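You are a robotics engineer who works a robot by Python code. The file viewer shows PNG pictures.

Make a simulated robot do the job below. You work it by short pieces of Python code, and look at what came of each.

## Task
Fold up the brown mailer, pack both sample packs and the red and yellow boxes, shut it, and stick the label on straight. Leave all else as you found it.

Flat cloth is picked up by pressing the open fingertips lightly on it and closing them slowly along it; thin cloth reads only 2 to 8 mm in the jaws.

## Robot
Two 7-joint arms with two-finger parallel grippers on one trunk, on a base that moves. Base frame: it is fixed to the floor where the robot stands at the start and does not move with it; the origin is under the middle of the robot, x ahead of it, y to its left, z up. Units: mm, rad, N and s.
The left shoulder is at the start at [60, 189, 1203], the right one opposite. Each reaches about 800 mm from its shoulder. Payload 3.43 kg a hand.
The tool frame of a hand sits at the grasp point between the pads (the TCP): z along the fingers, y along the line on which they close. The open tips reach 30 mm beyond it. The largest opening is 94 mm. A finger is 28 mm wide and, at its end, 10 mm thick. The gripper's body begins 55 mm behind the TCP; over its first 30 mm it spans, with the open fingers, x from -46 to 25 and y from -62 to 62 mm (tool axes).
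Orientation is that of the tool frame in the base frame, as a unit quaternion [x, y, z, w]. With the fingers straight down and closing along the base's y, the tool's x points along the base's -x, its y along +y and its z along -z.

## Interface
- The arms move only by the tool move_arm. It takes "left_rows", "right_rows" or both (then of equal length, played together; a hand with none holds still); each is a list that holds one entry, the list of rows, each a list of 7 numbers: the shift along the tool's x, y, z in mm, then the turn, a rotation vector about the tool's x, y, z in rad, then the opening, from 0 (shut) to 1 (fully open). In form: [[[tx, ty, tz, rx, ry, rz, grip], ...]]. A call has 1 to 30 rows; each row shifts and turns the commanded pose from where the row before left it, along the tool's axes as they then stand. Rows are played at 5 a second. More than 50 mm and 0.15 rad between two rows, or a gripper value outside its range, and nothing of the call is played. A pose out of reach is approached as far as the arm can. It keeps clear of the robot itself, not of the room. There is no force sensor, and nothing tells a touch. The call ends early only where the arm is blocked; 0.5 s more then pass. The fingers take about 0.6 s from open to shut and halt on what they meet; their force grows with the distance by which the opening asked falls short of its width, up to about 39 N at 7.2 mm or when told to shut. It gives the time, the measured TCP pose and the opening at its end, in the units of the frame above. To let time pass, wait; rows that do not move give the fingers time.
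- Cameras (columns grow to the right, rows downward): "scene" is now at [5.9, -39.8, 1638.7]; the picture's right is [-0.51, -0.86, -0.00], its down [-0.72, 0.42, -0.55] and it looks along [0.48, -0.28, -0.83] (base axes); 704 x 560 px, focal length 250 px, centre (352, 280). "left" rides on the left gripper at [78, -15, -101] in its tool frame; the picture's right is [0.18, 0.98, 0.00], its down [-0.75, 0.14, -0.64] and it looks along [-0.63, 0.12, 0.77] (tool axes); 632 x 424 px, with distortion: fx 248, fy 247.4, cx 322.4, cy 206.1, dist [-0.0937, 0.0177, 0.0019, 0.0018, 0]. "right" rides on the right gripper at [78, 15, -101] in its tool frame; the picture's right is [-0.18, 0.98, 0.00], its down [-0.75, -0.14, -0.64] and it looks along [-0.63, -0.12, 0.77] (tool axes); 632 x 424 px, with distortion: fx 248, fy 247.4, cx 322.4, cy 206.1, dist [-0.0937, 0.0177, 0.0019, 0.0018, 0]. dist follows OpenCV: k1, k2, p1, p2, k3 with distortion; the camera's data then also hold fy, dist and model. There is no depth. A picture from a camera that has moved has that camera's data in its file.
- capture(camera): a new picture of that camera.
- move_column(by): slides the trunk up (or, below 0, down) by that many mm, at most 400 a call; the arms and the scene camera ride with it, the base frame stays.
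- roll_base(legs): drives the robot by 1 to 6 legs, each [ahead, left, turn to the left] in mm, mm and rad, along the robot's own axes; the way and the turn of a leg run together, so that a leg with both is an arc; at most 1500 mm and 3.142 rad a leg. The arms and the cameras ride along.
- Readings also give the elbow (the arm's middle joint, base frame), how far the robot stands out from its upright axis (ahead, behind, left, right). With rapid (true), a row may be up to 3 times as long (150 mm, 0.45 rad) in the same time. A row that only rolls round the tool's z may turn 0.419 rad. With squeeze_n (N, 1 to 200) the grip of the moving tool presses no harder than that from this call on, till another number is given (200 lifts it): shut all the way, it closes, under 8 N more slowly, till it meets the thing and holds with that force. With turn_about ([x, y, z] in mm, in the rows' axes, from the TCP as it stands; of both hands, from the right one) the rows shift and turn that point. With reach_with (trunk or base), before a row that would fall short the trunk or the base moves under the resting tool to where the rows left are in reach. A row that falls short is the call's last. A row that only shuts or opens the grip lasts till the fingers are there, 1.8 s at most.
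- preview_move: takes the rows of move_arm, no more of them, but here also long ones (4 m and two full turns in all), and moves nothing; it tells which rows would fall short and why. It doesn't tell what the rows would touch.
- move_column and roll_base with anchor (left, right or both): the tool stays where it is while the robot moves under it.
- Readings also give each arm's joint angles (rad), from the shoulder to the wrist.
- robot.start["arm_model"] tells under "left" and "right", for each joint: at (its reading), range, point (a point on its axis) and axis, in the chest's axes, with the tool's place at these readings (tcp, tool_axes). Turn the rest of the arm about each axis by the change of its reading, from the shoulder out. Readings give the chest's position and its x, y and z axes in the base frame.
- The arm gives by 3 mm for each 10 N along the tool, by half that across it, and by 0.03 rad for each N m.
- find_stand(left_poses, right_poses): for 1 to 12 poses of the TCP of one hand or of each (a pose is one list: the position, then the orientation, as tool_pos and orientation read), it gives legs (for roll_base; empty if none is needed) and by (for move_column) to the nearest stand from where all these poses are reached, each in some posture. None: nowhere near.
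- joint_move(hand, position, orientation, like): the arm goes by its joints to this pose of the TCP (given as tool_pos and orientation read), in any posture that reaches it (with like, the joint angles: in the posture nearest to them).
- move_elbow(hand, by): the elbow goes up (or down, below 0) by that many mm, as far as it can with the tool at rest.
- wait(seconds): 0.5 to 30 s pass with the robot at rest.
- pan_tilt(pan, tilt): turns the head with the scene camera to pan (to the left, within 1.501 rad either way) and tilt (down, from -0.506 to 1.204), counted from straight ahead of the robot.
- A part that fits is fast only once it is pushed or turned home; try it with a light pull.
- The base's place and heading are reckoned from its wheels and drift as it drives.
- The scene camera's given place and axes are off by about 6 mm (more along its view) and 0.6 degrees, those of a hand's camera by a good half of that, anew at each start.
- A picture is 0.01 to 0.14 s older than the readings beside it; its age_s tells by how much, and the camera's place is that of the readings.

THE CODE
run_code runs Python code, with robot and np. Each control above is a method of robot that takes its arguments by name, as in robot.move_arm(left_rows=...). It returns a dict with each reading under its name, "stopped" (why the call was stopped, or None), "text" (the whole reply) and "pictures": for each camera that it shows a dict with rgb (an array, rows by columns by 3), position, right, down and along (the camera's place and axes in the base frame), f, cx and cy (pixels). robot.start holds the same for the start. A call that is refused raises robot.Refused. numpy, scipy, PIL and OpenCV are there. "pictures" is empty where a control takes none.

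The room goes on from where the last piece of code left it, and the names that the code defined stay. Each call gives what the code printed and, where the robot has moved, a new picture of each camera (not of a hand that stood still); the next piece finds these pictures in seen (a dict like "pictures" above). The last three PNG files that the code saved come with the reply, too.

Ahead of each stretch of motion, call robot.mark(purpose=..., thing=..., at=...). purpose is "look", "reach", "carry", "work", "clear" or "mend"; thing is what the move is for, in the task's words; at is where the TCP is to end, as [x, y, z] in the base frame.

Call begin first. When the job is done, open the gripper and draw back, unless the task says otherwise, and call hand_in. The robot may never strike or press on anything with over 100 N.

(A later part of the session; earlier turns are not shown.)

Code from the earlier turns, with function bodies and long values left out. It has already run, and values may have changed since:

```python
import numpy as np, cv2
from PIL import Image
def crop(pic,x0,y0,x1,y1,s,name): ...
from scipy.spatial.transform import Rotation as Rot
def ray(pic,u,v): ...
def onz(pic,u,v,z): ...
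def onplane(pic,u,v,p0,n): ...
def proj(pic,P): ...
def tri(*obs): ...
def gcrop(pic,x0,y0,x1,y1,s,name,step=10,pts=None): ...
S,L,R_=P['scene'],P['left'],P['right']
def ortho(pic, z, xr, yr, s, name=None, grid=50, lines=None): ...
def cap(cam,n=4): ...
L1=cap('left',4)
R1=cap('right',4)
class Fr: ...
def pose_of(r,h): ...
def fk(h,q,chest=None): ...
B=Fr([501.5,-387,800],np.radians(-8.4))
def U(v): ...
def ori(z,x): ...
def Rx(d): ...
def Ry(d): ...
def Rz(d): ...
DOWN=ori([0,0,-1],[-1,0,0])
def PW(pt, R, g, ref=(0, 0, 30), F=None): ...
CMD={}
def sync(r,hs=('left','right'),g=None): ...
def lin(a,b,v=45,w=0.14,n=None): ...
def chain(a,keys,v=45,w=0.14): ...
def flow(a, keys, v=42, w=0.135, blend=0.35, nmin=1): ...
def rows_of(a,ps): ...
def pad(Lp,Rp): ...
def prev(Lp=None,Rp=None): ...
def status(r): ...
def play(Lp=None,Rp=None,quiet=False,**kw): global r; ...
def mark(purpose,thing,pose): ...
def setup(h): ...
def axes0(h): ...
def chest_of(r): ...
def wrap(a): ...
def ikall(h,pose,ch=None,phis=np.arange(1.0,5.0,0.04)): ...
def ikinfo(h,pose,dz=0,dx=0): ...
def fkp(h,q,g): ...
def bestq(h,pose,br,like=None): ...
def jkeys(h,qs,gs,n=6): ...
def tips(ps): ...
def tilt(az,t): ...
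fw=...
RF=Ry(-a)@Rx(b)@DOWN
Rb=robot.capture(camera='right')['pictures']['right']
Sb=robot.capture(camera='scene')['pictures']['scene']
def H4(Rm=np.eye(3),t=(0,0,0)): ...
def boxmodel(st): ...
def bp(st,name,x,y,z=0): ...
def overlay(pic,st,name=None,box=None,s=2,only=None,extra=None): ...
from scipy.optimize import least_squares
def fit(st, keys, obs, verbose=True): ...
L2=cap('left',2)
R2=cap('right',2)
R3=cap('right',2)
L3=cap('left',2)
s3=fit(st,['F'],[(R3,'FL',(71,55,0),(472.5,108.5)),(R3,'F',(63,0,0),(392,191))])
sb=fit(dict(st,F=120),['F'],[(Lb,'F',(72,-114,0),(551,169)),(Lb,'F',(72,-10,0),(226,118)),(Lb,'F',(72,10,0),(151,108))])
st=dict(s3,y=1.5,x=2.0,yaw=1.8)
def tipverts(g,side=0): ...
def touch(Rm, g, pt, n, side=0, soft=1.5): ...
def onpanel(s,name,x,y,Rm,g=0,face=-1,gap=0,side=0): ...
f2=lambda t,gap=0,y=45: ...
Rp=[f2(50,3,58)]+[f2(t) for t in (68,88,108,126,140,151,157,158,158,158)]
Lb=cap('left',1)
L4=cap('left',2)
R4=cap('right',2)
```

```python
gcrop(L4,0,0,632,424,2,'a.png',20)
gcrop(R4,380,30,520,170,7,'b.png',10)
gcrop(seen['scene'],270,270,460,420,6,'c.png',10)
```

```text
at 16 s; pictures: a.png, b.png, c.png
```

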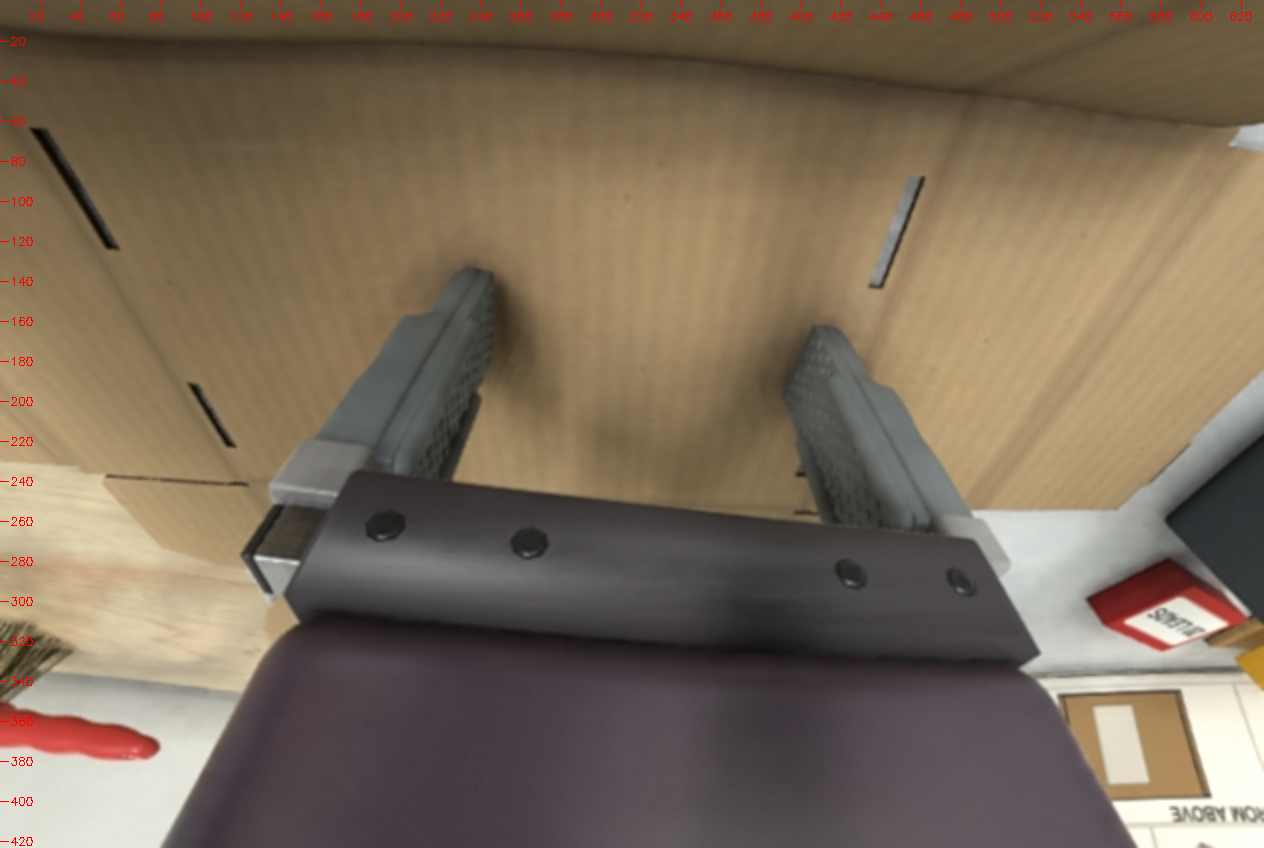

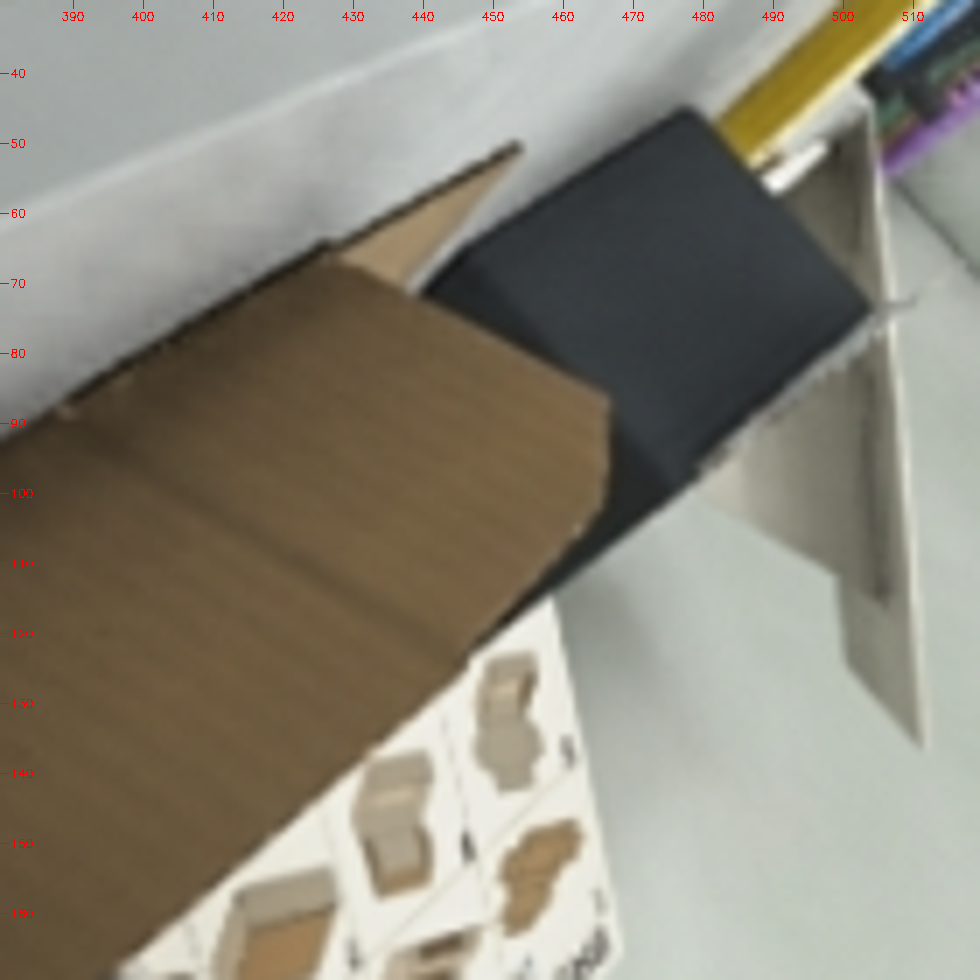

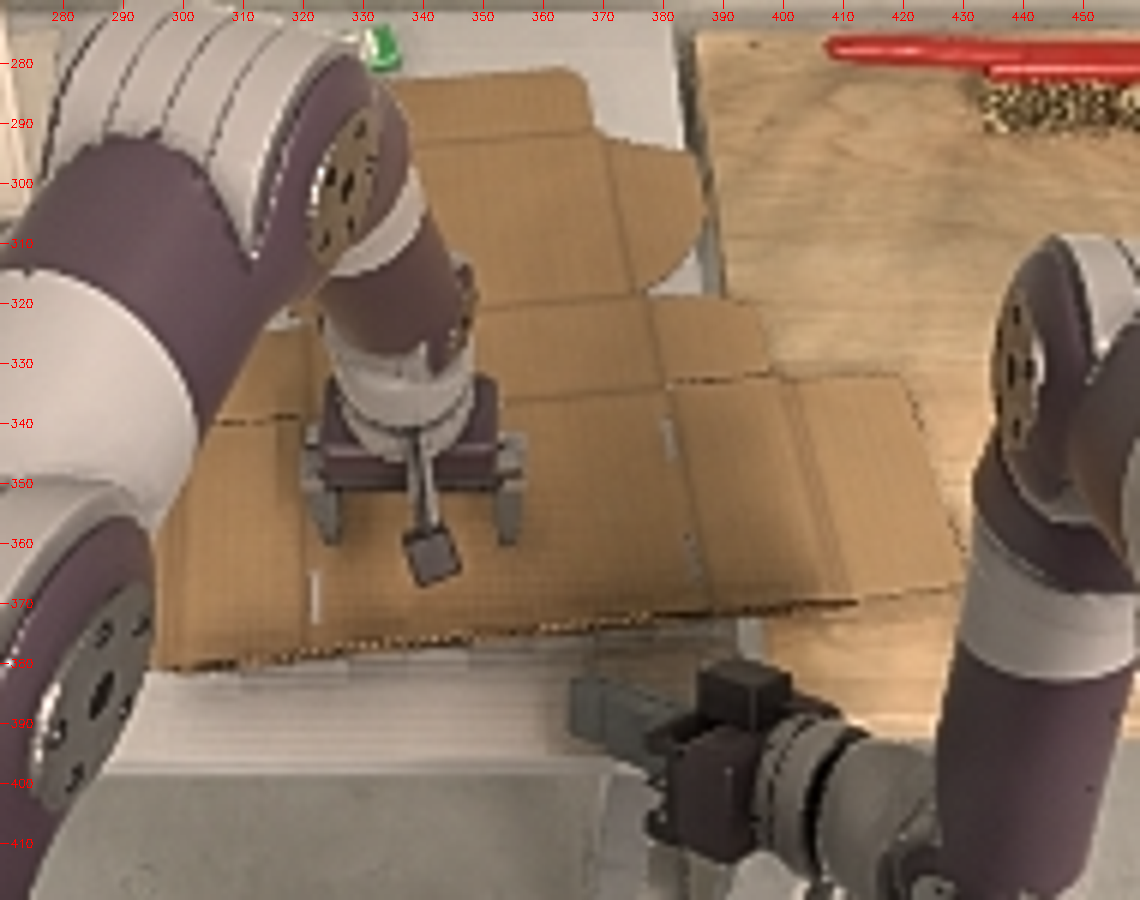

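```python
CAL={k:np.zeros(6) for k in('left','right','scene')}
def which(p): return 'scene' if 'dist' not in p else p.get('cam')
for p_,c_ in((L,'left'),(L1,'left'),(L2,'left'),(L3,'left'),(L4,'left'),(Lb,'left'),(R_,'right'),(R1,'right'),(R2,'right'),(R3,'right'),(R4,'right'),(Rb,'right')): p_['cam']=c_
def cal(p,C=None):
    if p.get('caled'): return p
    c=(C or CAL)[which(p)];A=np.stack([p['right'],p['down'],p['along']],1);u_,_,v_=np.linalg.svd(A);A=u_@v_
    q=dict(p);q['position']=np.array(p['position'])+A@c[:3];A=A@Rot.from_rotvec(np.radians(c[3:])).as_matrix()
    q['right'],q['down'],q['along']=A.T;q['caled']=True;return q
S4=seen['scene']
sl=lambda x,y:('base',(x,y,1.5))
OBS=[ # pic, state id, panel, point, uv
(L1,0,*sl(-56.5,-111),(281,75)),(L1,0,*sl(-25,-111),(278,109)),(L1,0,*sl(25,-111),(273.5,152.3)),(L1,0,*sl(56.5,-111),(271.5,175.8)),
(L1,0,*sl(-56.5,111),(492,123.3)),(L1,0,*sl(-25,111),(476.8,149.5)),(L1,0,*sl(25,111),(455,184)),
(L1,0,'IL',(69.5,70,1.5),(608,142)),(L1,0,'IL',(69.5,-70,1.5),(529,225.7)),(L1,0,'FL',(71,55,1.5),(600.7,69)),(L1,0,'F',(72,-114,1.5),(554.5,26)),
(R1,0,*sl(-56.5,-111),(541.5,167)),(R1,0,*sl(-25,-111),(533.5,186.3)),(R1,0,*sl(25,-111),(521,213)),(R1,0,*sl(56.5,-111),(514.3,227.8)),(R1,0,'F',(72,114,1.5),(568,94.5)),(R1,0,'FR',(71,-55,1.5),(500.5,117)),
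(L,1,*sl(-56.5,111),(131.5,127.3)),(L,1,*sl(-25,111),(135,152.7)),(L,1,*sl(25,111),(139.5,185.5)),(L,1,*sl(56.5,111),(143,204.3)),(L,1,'IL',(69.5,70,1.5),(275,153.7)),(L,1,'IL',(69.5,-70,1.5),(256,236.3)),(L,1,'FL',(71,55,1.5),(205,76)),(L,1,'F',(72,-114,1.5),(125,31.5)),
(R_,1,*sl(-56.5,-111),(270,227.5)),(R_,1,*sl(-25,-111),(273.5,242)),(R_,1,*sl(-56.5,111),(419,224)),(R_,1,*sl(-25,111),(415.5,238)),(R_,1,'IL',(69.5,70,1.5),(522,213)),(R_,1,'FL',(71,55,1.5),(486,181)),
(L2,2,*sl(-56.5,111),(470.5,80)),(L2,2,*sl(-25,111),(444.5,136.5)),(L2,2,*sl(-25,-111),(35.5,81.5)),(L2,2,*sl(25,-111),(77,162.5)),(L2,2,*sl(56.5,-111),(96.5,199.5)),
(R3,2,'FL',(71,55,0),(472.5,108.5)),(R3,2,'F',(63,0,0),(392,191)),(R3,2,'IL',(69.5,70,1.5),(454,82)),
(L4,3,*sl(-56.5,111),(458.5,88)),(L4,3,*sl(-25,111),(437.5,143.5)),(L4,3,*sl(-56.5,-111),(18.5,63.5)),(L4,3,*sl(-25,-111),(56,123.5)),(L4,3,*sl(25,-111),(95.5,191)),(L4,3,*sl(56.5,-111),(115,222.5)),(L4,3,'IL',(69.5,-70,1.5),(558,254.5)),
(R4,3,'FL',(71,55,0),(466.5,86.5)),(R4,3,'IL',(69.5,70,1.5),(454,50.7)),(R4,3,'F',(72,-114,0),(446.5,124)),
(S4,3,*sl(-41,111),(322,369)),(S4,3,*sl(41,-111),(381,342.7)),(S4,3,*sl(-41,-111),(384.7,362.5)),(S4,3,'IR',(69.5,70,1.5),(419.7,331.7)),(S4,3,'D',(152,-106,1.5),(370.5,291.3)),(S4,3,'B',(72,-114,1.5),(377.5,318.7)),
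]
CAMT={'left':(np.array([78,-15,-101.]),None),'right':(np.array([78,15,-101.]),None)}
def toolpic(p,h,rr):
    pp,Rm=pose_of(rr,h);q=dict(p);q['position']=Rm.T@(np.array(p['position'])-pp)
    for k in('right','down','along'): q[k]=Rm.T@np.array(p[k])
    return q
TL=toolpic(L,'left',robot.start);TR=toolpic(R_,'right',robot.start);print(TL['position'],TR['position'])
def unpack(x):
    C={'left':x[0:6],'right':x[6:12],'scene':x[12:18]}
    ss=[{'x':x[18+3*i],'y':x[19+3*i],'yaw':x[20+3*i],'z':x[32]} for i in range(4)];ss[2]['F']=x[30];ss[3]['F']=x[31]
    return C,ss
def res(x):
    C,ss=unpack(x);o=[]
    for p,i,n,q,uv in OBS: o.append((proj(B.pic(cal(p,C)),bp(ss[i],n,*q))[0]-uv)/(0.8 if 'dist' in p else 0.5))
    w=x[33]
    for T,c in((TL,[(246,136),(407,163)]),(TR,[(241.5,164),(405,135.5)])):
        o.append((proj(cal(T,C),[(w,-47,30),(w,47,30)])-np.array(c)).ravel()/1.5)
    o.append(x[:18]/np.array([2.5]*3+[.3]*3+[2.5]*3+[.3]*3+[4,4,7]+[.5]*3));o.append([(w-10)/2,x[32]/0.7])
    return np.concatenate(o)
x0=np.zeros(34);x0[30]=55;x0[31]=65;x0[33]=10
o=least_squares(res,x0);C,ss=unpack(o.x)
with np.printoptions(precision=2): print(C,'\n',[{k:round(float(v),1) for k,v in s.items()} for s in ss],o.x[33],np.sqrt(np.mean(o.fun**2)));print(o.fun)
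```

```text
[  77.4  -14.5 -100.2] [  76.8   15.  -101.5]
{'left': array([-3.08, -0.98,  0.16, -0.01,  0.36,  0.05]), 'right': array([-2.  , -2.05,  1.64, -0.18,  0.46, -0.2 ]), 'scene': array([ 0.88,  1.62,  4.46, -0.25, -0.43, -0.09])} 
 [{'x': -2.7, 'y': -1.2, 'yaw': 0.4, 'z': -0.1}, {'x': -1.0, 'y': 2.4, 'yaw': 0.2, 'z': -0.1}, {'x': 1.7, 'y': -0.2, 'yaw': 1.8, 'z': -0.1, 'F': 54.3}, {'x': 15.5, 'y': 0.8, 'yaw': 6.5, 'z': -0.1, 'F': 67.7}] 13.161750971286674 0.8441730724446621
[-0.71  0.12 -1.06 -0.6  -0.5   0.96 -0.49  1.07  0.64 -0.08 -0.24 -0.23 -0.6   1.07  0.37  0.57 -0.28  0.89  0.11 -1.37  0.09 -0.15  0.18 -0.59 -0.34 -0.44
  0.42 -0.4   0.43 -0.58  1.41  0.51  0.91  1.08  0.76 -0.68  0.53 -1.09  1.1   0.21  0.36 -0.53  0.14  1.22 -1.23  0.59 -0.94 -1.27 -0.02  0.35  0.45  0.62
  0.36  0.14  0.45 -0.51 -0.65  0.   -0.77  0.86 -0.19 -0.13  1.65 -0.1  -0.04  1.01 -1.74 -0.08 -0.26  1.23 -0.26  1.69  0.46 -0.85  1.25  0.9   0.44  1.31
 -1.29 -1.45 -1.18 -0.86  0.8  -1.57  0.85 -0.76  1.63 -0.03  1.66  0.67 -1.16  0.32 -1.84  0.41 -0.45  0.06 -1.17 -1.56  0.88 -0.61  0.28 -0.73  0.95  0.77
 -0.79  1.13 -1.12 -0.63 -0.47  0.21  1.5   0.72 -0.23  0.72  0.34 -1.28 -1.87  0.27 -1.23 -0.39  0.07 -0.02  1.19  0.16 -0.8  -0.82  0.65 -0.6   1.54 -0.66
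  0.22  0.41  0.64 -0.5  -0.86 -0.18  1.58 -0.13]
at 16 s; pictures: none, as the robot has not moved
```

```python
CAL={k:np.array(v) for k,v in C.items()}
_cap=cap
def cap(cam,n=2):
    p=_cap(cam,n);p['cam']=cam;return cal(p)
def sn(cam):
    p=dict(seen[cam]);p['cam']=cam;return cal(p)
st={k:round(float(v),1) for k,v in ss[3].items()};st['z']=0
Lbc=cal(Lb)
sb=fit(dict(st,F=140),['F'],[(Lbc,'F',(72,-114,-1.5),(482,196.5)),(Lbc,'F',(72,-10,-1.5),(241,183)),(Lbc,'F',(72,10,-1.5),(188,179.5))])
overlay(Lbc,sb,'a.png',only=['F','FL','FR','base']);
S4c=cal(S4);overlay(S4c,st,'b.png',(270,270,460,420),6);
# table corners, dispenser, mug in box frame
Sb_=B.pic(S4c)
print('table corner',onz(Sb_,370,398.5,0),onz(Sb_,381.5,272,0))
Rb_=B.pic(cal(R4));print(onz(Rb_,114,190,0),onz(Rb_,300,102,0))
print('dispenser',tri((B.pic(cal(L1)),606,166.5),(B.pic(cal(R4)),477.5,45)),onz(B.pic(cal(L1)),554,225.5,0),onz(B.pic(cal(L1)),606,166.5,0))
```

```text
{'F': 139.9} res [-5.6 -0.8 -6.8 -2.9 -1.5 -1.9]
table corner [-133.2  -56.6    0. ] [ 452.6 -130.6    0. ]
[-125.8 -135.3    0. ] [-120.   -29.7    0. ]
dispenser (array([-68.8, 304.5,   7.4]), [24.1, 24.1]) [ 57.7 311.4   0. ] [-46.8 297.9   0. ]
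at 16 s; pictures: a.png, b.png
```

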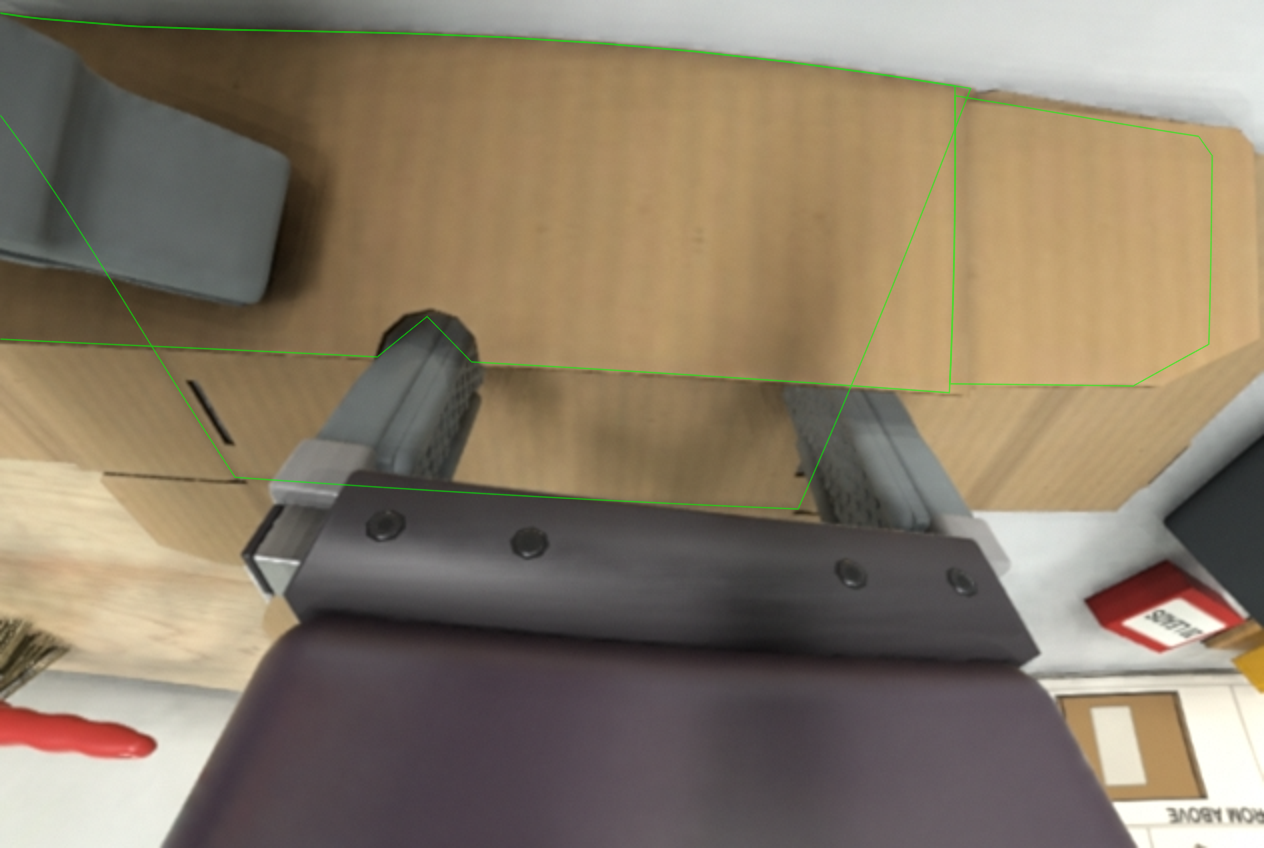

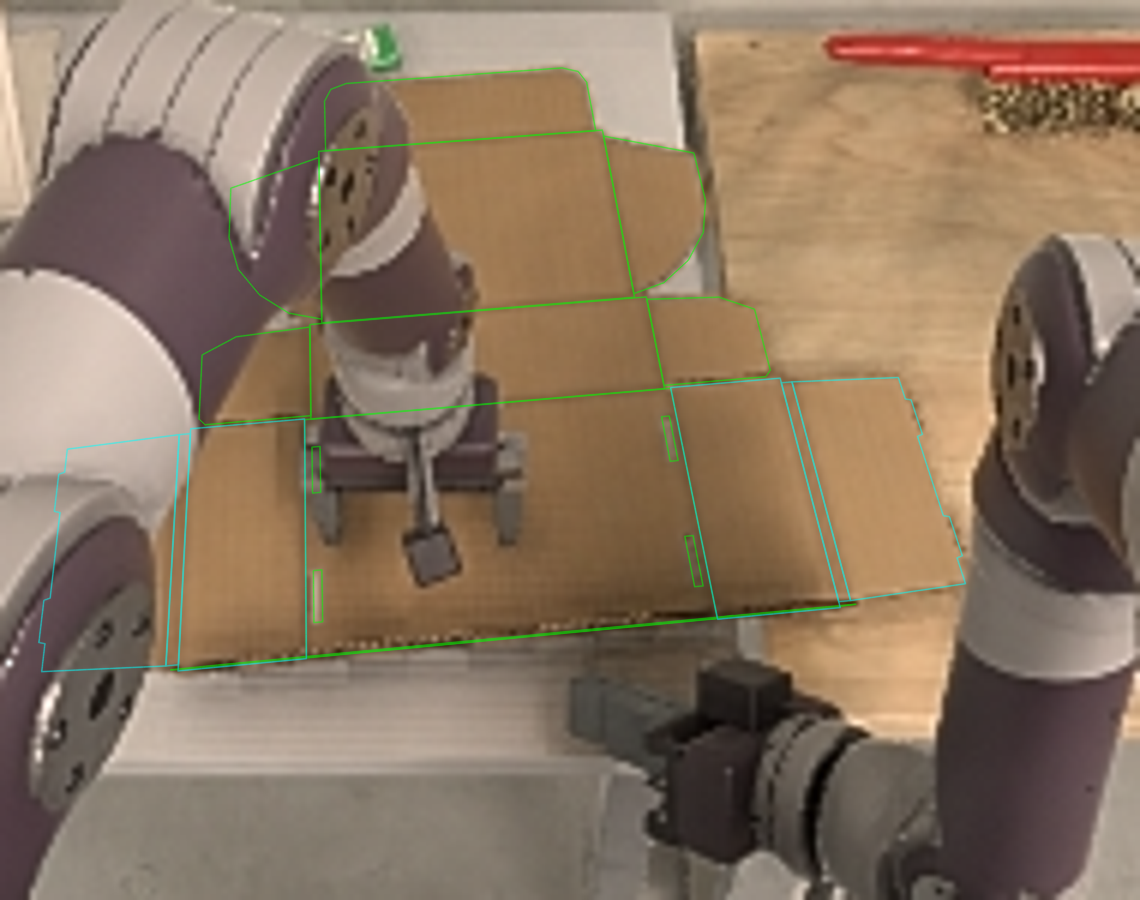

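```python
def hp(im,s1=1.0,s2=8):
    g=im.astype('f4').mean(2);return cv2.GaussianBlur(g,(0,0),s1)-cv2.GaussianBlur(g,(0,0),s2)
def sweep(pa,pb,xr,yr,zs):
    out=[]
    for z in zs:
        a=hp(ortho(B.pic(pa),z,xr,yr,1,grid=0));b=hp(ortho(B.pic(pb),z,xr,yr,1,grid=0))
        c=cv2.matchTemplate(a,b[4:-4,4:-4],cv2.TM_CCOEFF_NORMED);i=np.unravel_index(c.argmax(),c.shape)
        out.append((z,round(float(c[4,4]),2),round(float(c.max()),2),int(i[0]-4),int(i[1]-4)))
    return out
L1c,R1c=cal(L1),cal(R1)
print(sweep(L1c,R1c,(-80,60),(-360,-280),range(-40,-8,3)))
print(sweep(L1c,cal(L4),(90,250),(-330,-220),range(-40,-8,3)))
a=ortho(B.pic(L1c),-22,(-140,300),(-450,-100),2,grid=20);b=ortho(B.pic(R1c),-22,(-140,300),(-450,-100),2,grid=20)
Image.fromarray(np.hstack([a,b])).save('a.png')
a=ortho(B.pic(cal(R4)),-22,(-140,300),(-450,-100),2,grid=20);b=ortho(B.pic(cal(L4)),-22,(-140,300),(-450,-100),2,grid=20)
Image.fromarray(np.hstack([a,b])).save('b.png')
```

```text
[(-40, -0.05, 0.03, -4, -2), (-37, -0.1, -0.0, -4, -4), (-34, -0.11, 0.12, 4, 3), (-31, -0.09, 0.27, 4, 4), (-28, -0.04, 0.36, 4, 4), (-25, 0.14, 0.44, 2, 4), (-22, 0.38, 0.42, 1, 1), (-19, 0.35, 0.39, -1, -2), (-16, 0.17, 0.39, -3, 2), (-13, 0.01, 0.39, -4, 0), (-10, -0.09, 0.3, -4, -2)]
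[(-40, 0.12, 0.12, 4, -4), (-37, 0.09, 0.12, -1, 4), (-34, -0.01, 0.11, 3, 4), (-31, -0.11, 0.09, 4, 4), (-28, -0.21, -0.01, 4, 4), (-25, -0.36, -0.13, 4, 4), (-22, -0.42, 0.02, -4, -4), (-19, -0.23, 0.11, -4, -4), (-16, -0.02, 0.14, -4, -4), (-13, 0.09, 0.16, -1, -4), (-10, 0.14, 0.15, 1, -4)]
at 16 s; pictures: a.png, b.png
```

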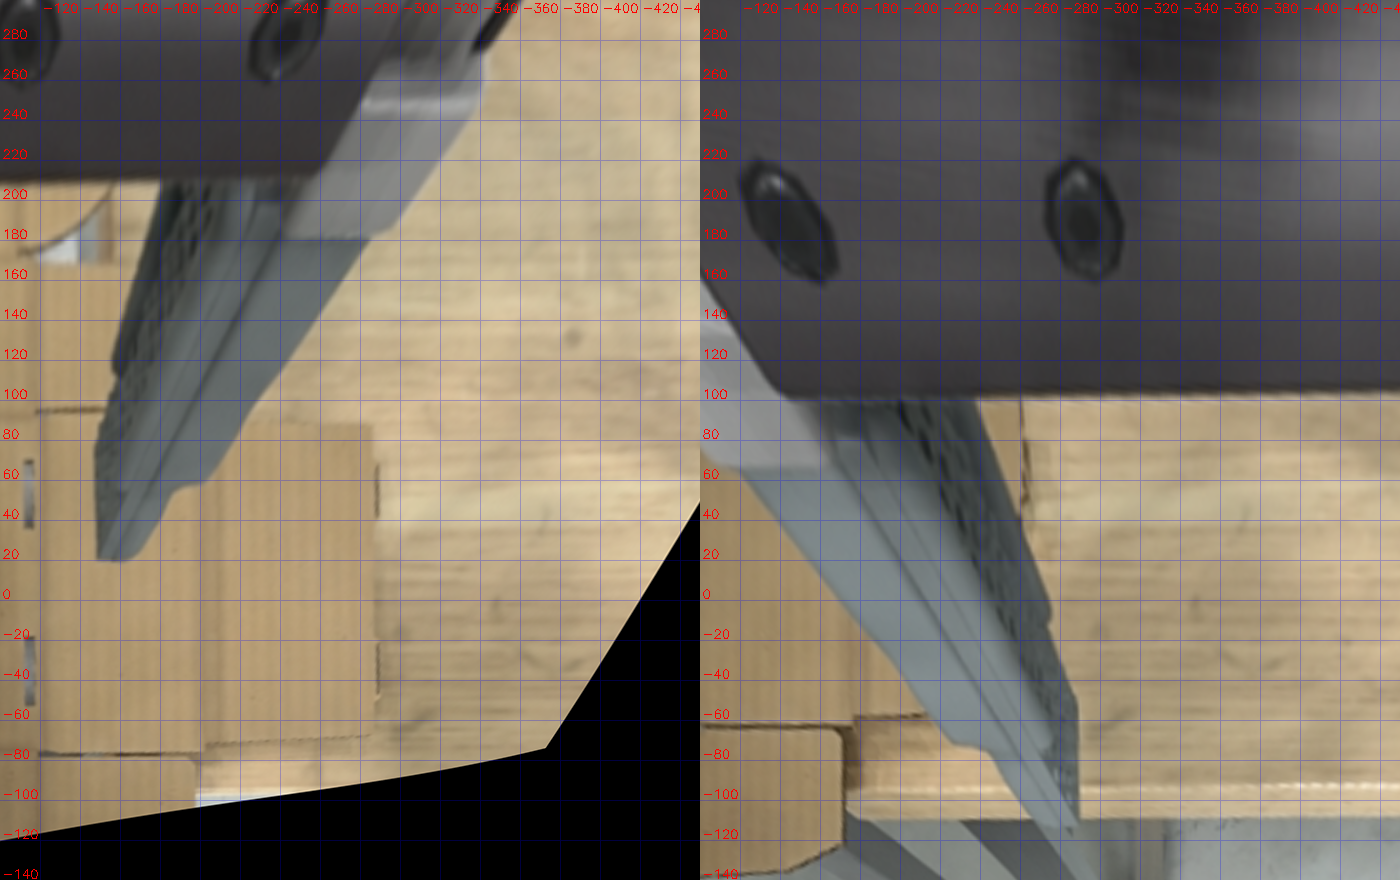

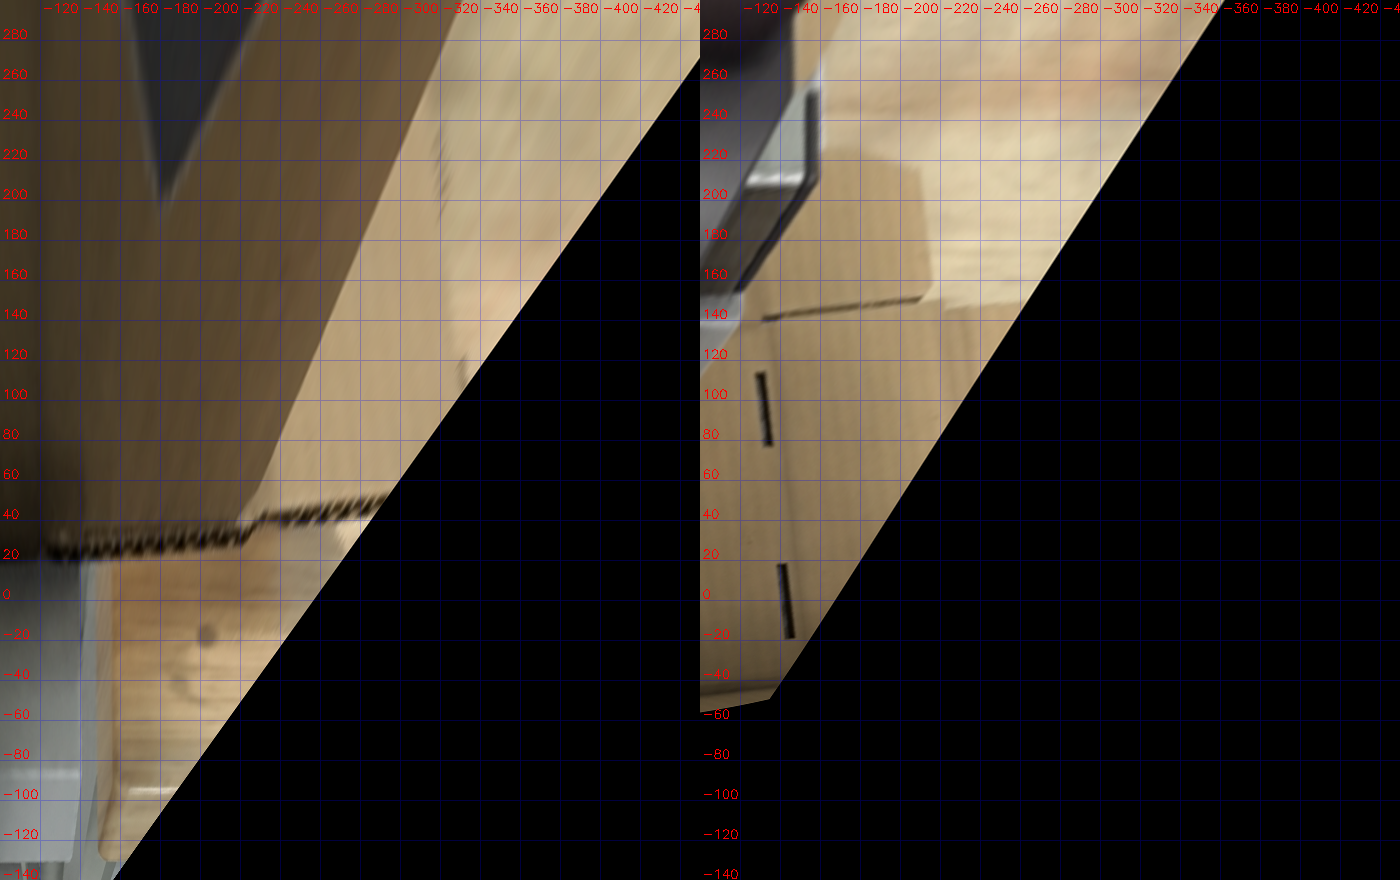

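```python
def M0(s): return boxmodel(s)['base'][0]
def loc(s,pt): # blank-local (z from the table) -> bench frame
    return Rz(s.get('yaw',0))@np.array(pt,float)+[s.get('x',0),s.get('y',0),0]
def PL(s,pt,Rm,g,ref=(0,0,30)): return PW(loc(s,pt),Rz(s.get('yaw',0))@Rm,g,ref)
def onp(s,name,x,y,Rm,g=0,face=-1,gap=0,side=0):
    # Rm in blank-local axes; tip centre over (x,y) of the panel, touching its face
    Rm=Rz(s.get('yaw',0))@Rm;M=boxmodel(s)[name][0];n=M[:3,2]*face
    V=tipverts(g,side)*[10/12,1,1];c=V.mean(0);d=-(((V-c)@Rm.T)@n).min()
    return PW(M[:3,:3]@np.array([x,y,0.])+M[:3,3]+n*(1.5+gap+d),Rm,g,c)
sg={'x':-20,'y':-15,'yaw':0,'F':68}
def stick(el,yaw=0): return Rz(-yaw)@Rx(90-el)@DOWN
K2=(0,9,30)
for dz in(-100,-150):
    print('dz',dz)
    ikinfo('left',PL(sg,[-38,30,0],Ry(-25)@DOWN,1),dz)
    ikinfo('right',PL(sg,[225,-165,-5],stick(38,25),0,K2),dz)
    ikinfo('right',PL(sg,[215,-158,45],stick(12,25),0,K2),dz)
    ikinfo('right',PL(sg,[144,-92,57],stick(12,0),0,K2),dz)
    ikinfo('right',onp(dict(sg,B=90),'B',65,-92,stick(20)),dz)
    ikinfo('right',onp(dict(sg,B=160),'B',58,-92,stick(32)),dz)
```

```text
dz -100
   A margin 0.45 [-0.65  0.13  1.16  1.58 -1.94  0.27  2.54] phi 2.68..3.04
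   B margin 0.66 [-0.65  0.35  0.83  1.82  0.87 -0.33 -0.26] phi 2.68..3.16
   A none
   B margin 0.49 [ 0.32  1.4   0.11  0.85 -2.   -1.04  2.52] phi 2.12..2.36
   A none
   B margin 0.63 [ 0.39  1.43  0.31  0.67 -1.67 -1.38  2.33] phi 2.20..2.44
   A none
   B margin 0.39 [ 0.29  1.47  0.2   0.69 -1.92 -1.61  2.31] phi 2.12..2.40
   A none
   B margin 0.59 [ 0.31  1.08  0.36  1.17 -1.99 -1.41  2.09] phi 2.24..2.64
   A none
   B margin 0.83 [ 0.3   0.85  0.52  1.43 -2.03 -1.14  1.93] phi 2.36..2.84
dz -150
   A margin 0.47 [-0.65  0.21  0.75  1.92 -1.94  0.27  2.54] phi 2.60..3.00
   B margin 0.56 [-0.65  0.3   0.62  2.01  1.08 -0.29 -0.47] phi 2.60..3.00
   A none
   B margin 0.44 [ 0.32  1.21  0.22  0.89 -2.02 -1.05  2.56] phi 2.04..2.32
   A none
   B margin 0.63 [ 0.39  1.24  0.35  0.81 -1.67 -1.38  2.33] phi 2.16..2.44
   A none
   B margin 0.39 [ 0.29  1.29  0.24  0.83 -1.92 -1.61  2.31] phi 2.12..2.40
   A none
   B margin 0.58 [ 0.31  0.98  0.27  1.31 -2.   -1.43  2.13] phi 2.16..2.56
   A none
   B margin 0.80 [ 0.3   0.69  0.54  1.48 -2.06 -1.17  2.01] phi 2.32..2.80
at 16 s; pictures: none, as the robot has not moved
```

```python
Rp=flow(CMD['right'],[PW([-118,-70,100],RF,0),PW([-60,-200,135],stick(36,30),0),PW([110,-225,150],stick(38,25),0)])
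Lp=[CMD['left']]*2+flow(CMD['left'],[PW([-24,33,-2],Rz(-6.5)@DOWN,1)],nmin=6)
print(tips(Rp));prev(Lp,Rp)
mark('work','brown mailer: slide it square',Lp[-1])
play(Lp,Rp)
L5=cap('left');R5=cap('right');S5=cap('scene')
overlay(L5,sg,'a.png');overlay(R5,sg,'b.png');overlay(S5,sg,'c.png',(270,270,460,420),6);
```

```text
[[-114.7  -59.5   75.5]
 [-114.5  -76.1   99.5]
 [-106.8  -94.9  106.6]
 [ -98.3 -113.9  111.6]
 [ -89.9 -132.8  116.7]
 [ -81.5 -151.7  121.8]
 [ -73.1 -170.6  126.9]
 [ -64.3 -189.3  132.1]
 [ -42.1 -202.   136.4]
 [  -4.9 -208.1  139.9]
 [  33.4 -213.7  143.2]
 [  71.7 -219.3  146.6]
 [ 110.  -225.   150. ]]
preview 13 rows: every row is in reach
left tip [-21.   33.1   2.6] err [2.8 0.1 4.6] rot [ 0.  -0.3 -0.2] w 94.0 q [-0.401, 0.977, 0.351, 1.569, -0.005, 0.239, 0.278]
right tip [ 109.5 -223.8  150.3] err [-0.4  1.2  0.3] rot [ 0.1  0.3 -0.2] w 0.0 q [0.459, 0.941, 0.297, 1.374, -1.955, -1.016, 2.215]
t 19.5 chest z 1200.0 stopped None
at 19 s; pictures: scene, right, left, a.png, b.png, c.png
```

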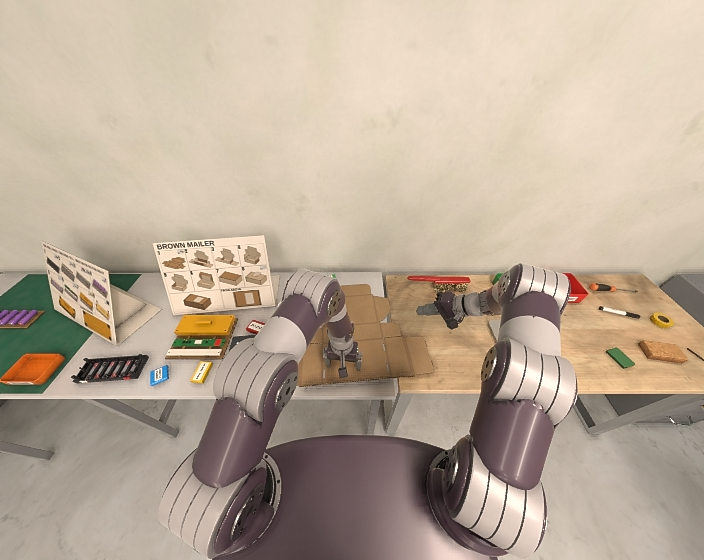

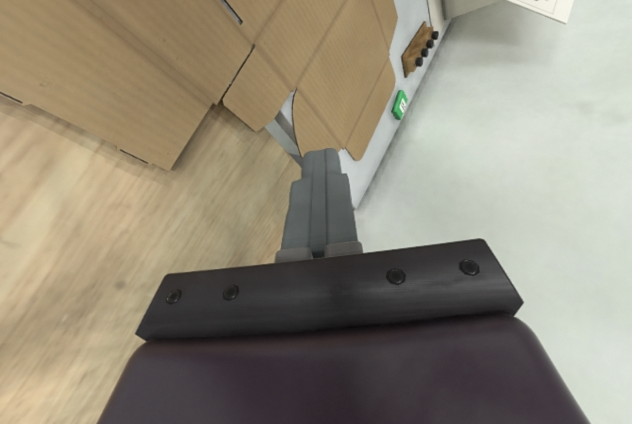

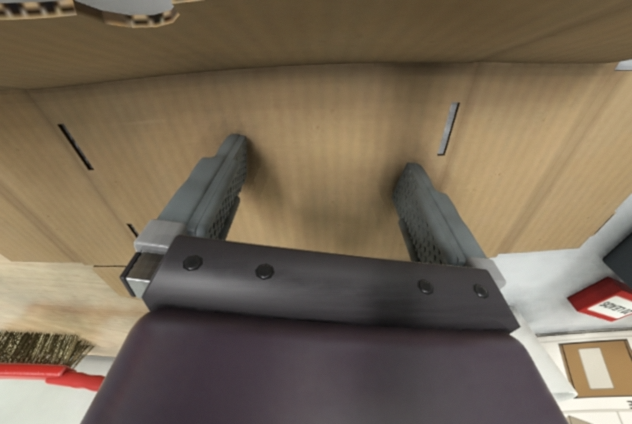

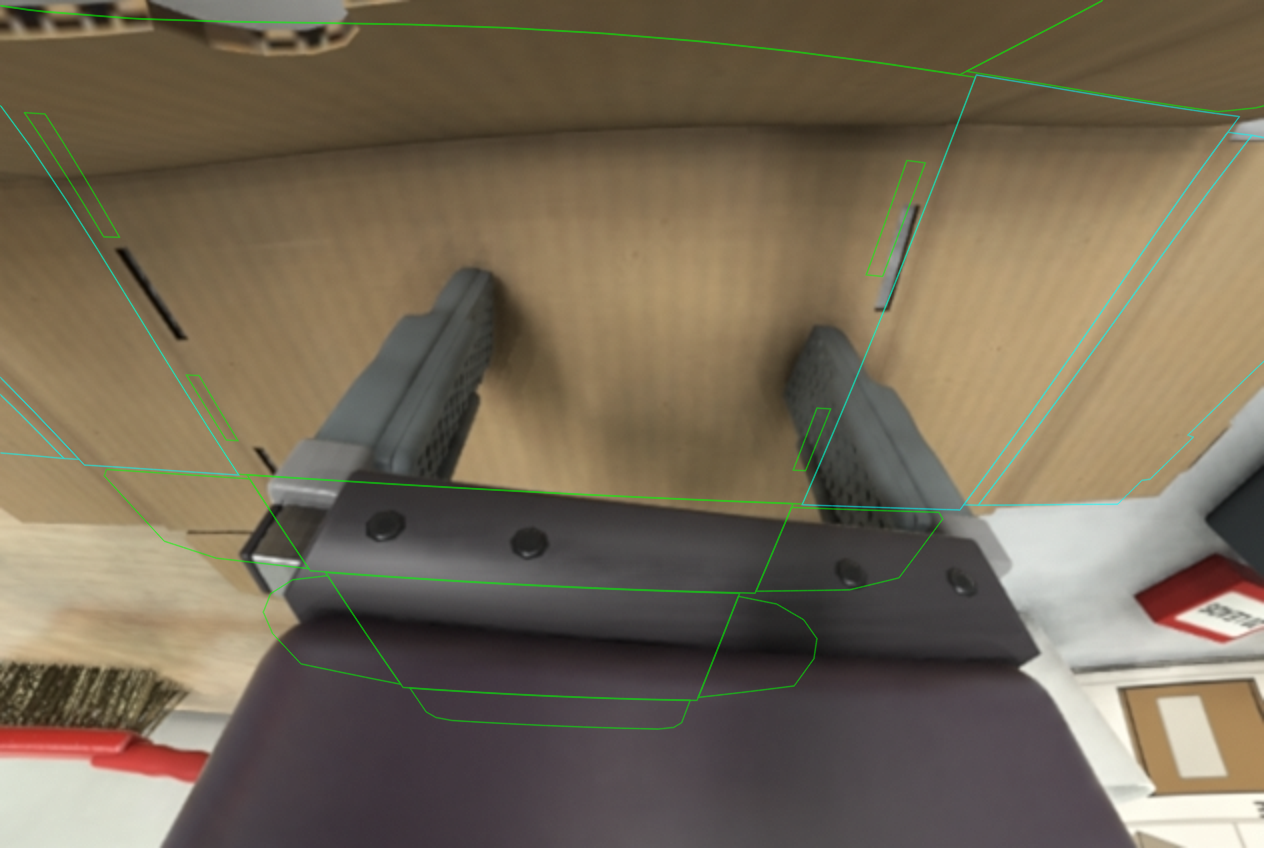

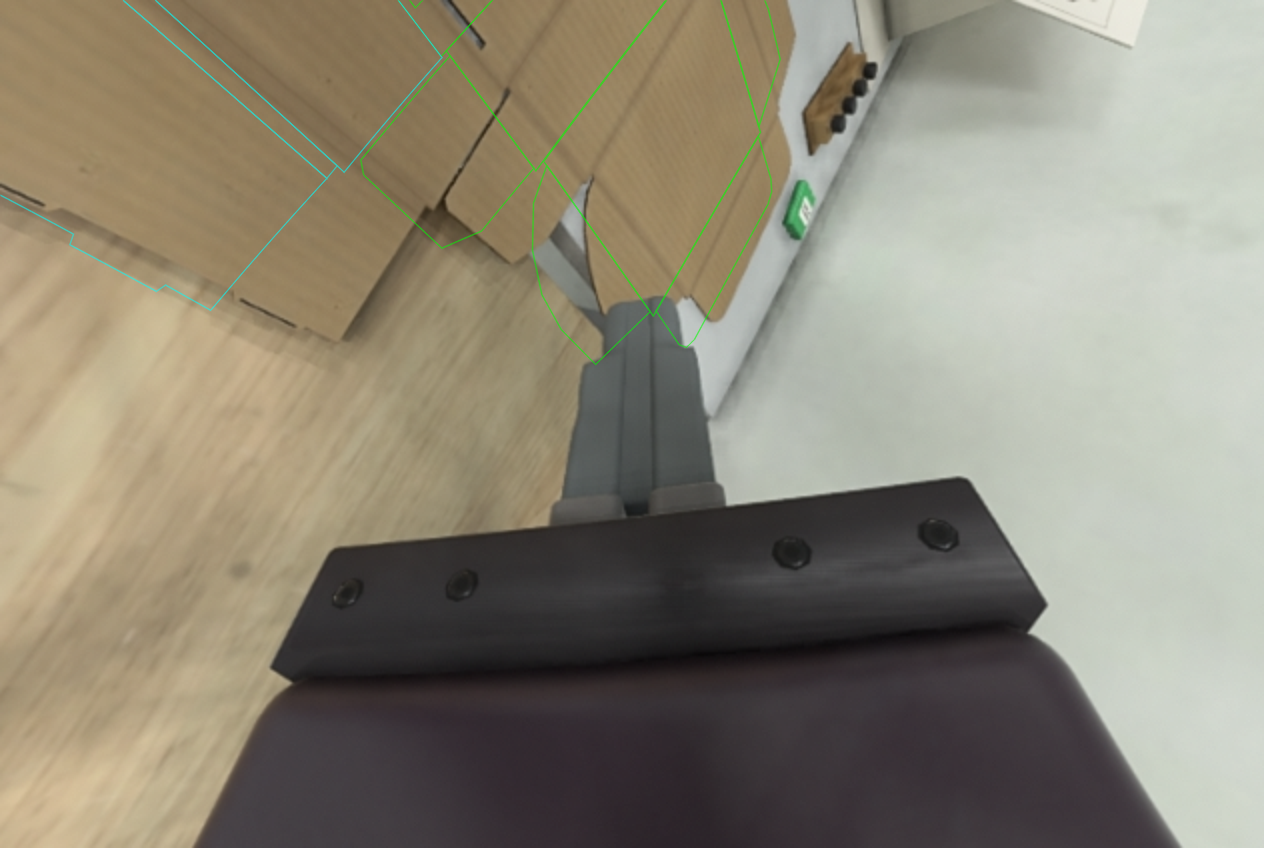

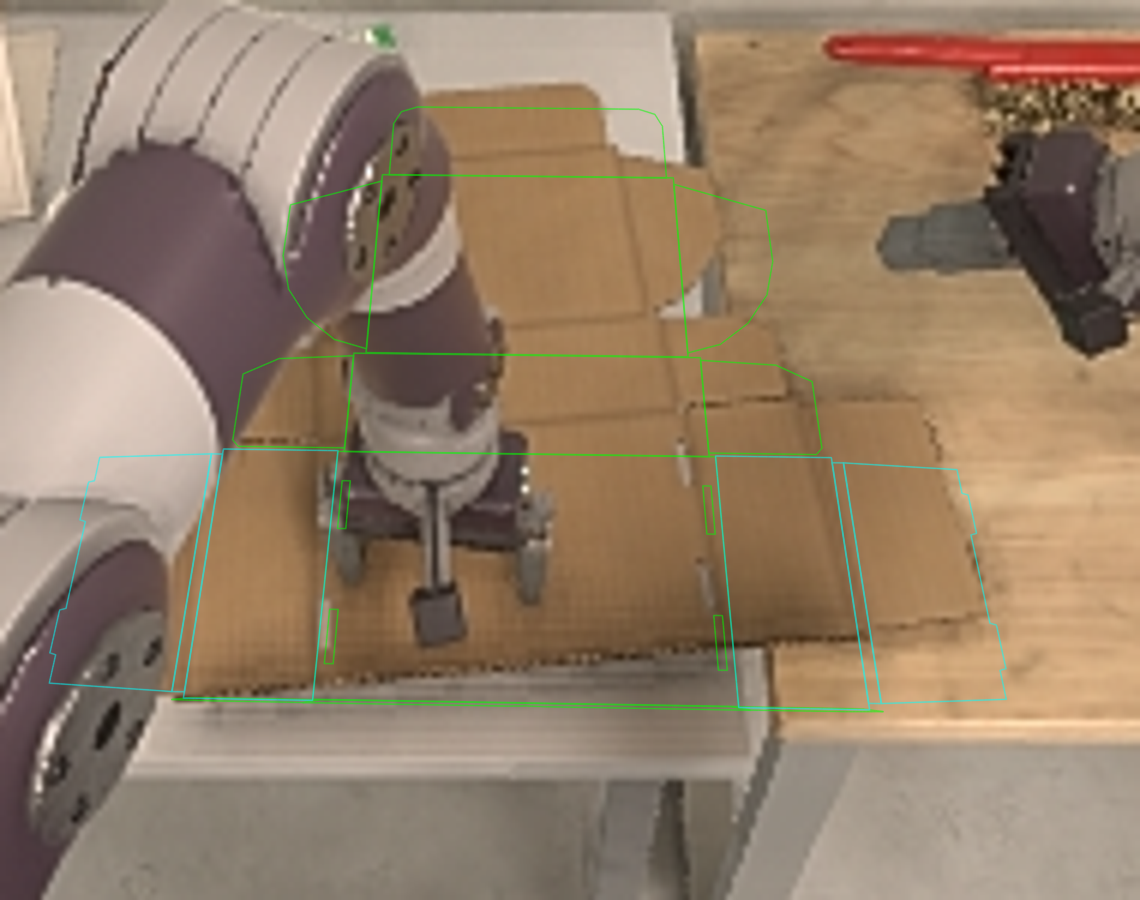

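```python
st=fit(dict(st),['x','y','yaw','F'],[(L5,*sl(-56.5,111),(455.5,102.5)),(L5,*sl(-25,111),(441,155)),(L5,*sl(-56.5,-111),(60.5,124)),(L5,*sl(-25,-111),(91,169.5)),(L5,*sl(25,-111),(129.5,223.5)),
 (R5,*sl(56.5,-111),(241,23)),(R5,'IR',(69.5,70,1.5),(171,170)),(R5,'BR',(71,55,1.5),(257,131.5)),(R5,'D',(152,-106,1.5),(341,151)),(L5,'F',(63,0,0),(140,20))])
overlay(R5,st,'a.png',(100,0,460,230),3.5);overlay(L5,st,'b.png')
ortho(B.pic(R5),1.5,(40,460),(-260,260),2.4,'c.png',grid=20,lines=[[M[:3,:3]@np.array([x,y,0.])+M[:3,3] for x,y in pl+pl[:1]] for M,pl in boxmodel(st).values()]);
```

```text
{'x': 1.4, 'y': -7.7, 'yaw': 6.2, 'F': 70.0} res [-2.8 -1.9 -2.7 -1.1 -2.2 -1.2 -1.4 -0.9 -1.6 -0.1  1.9  2.7  1.5  1.4  0.9  0.8  4.  -1.6  4.3 -0.8]
at 19 s; pictures: a.png, b.png, c.png
```

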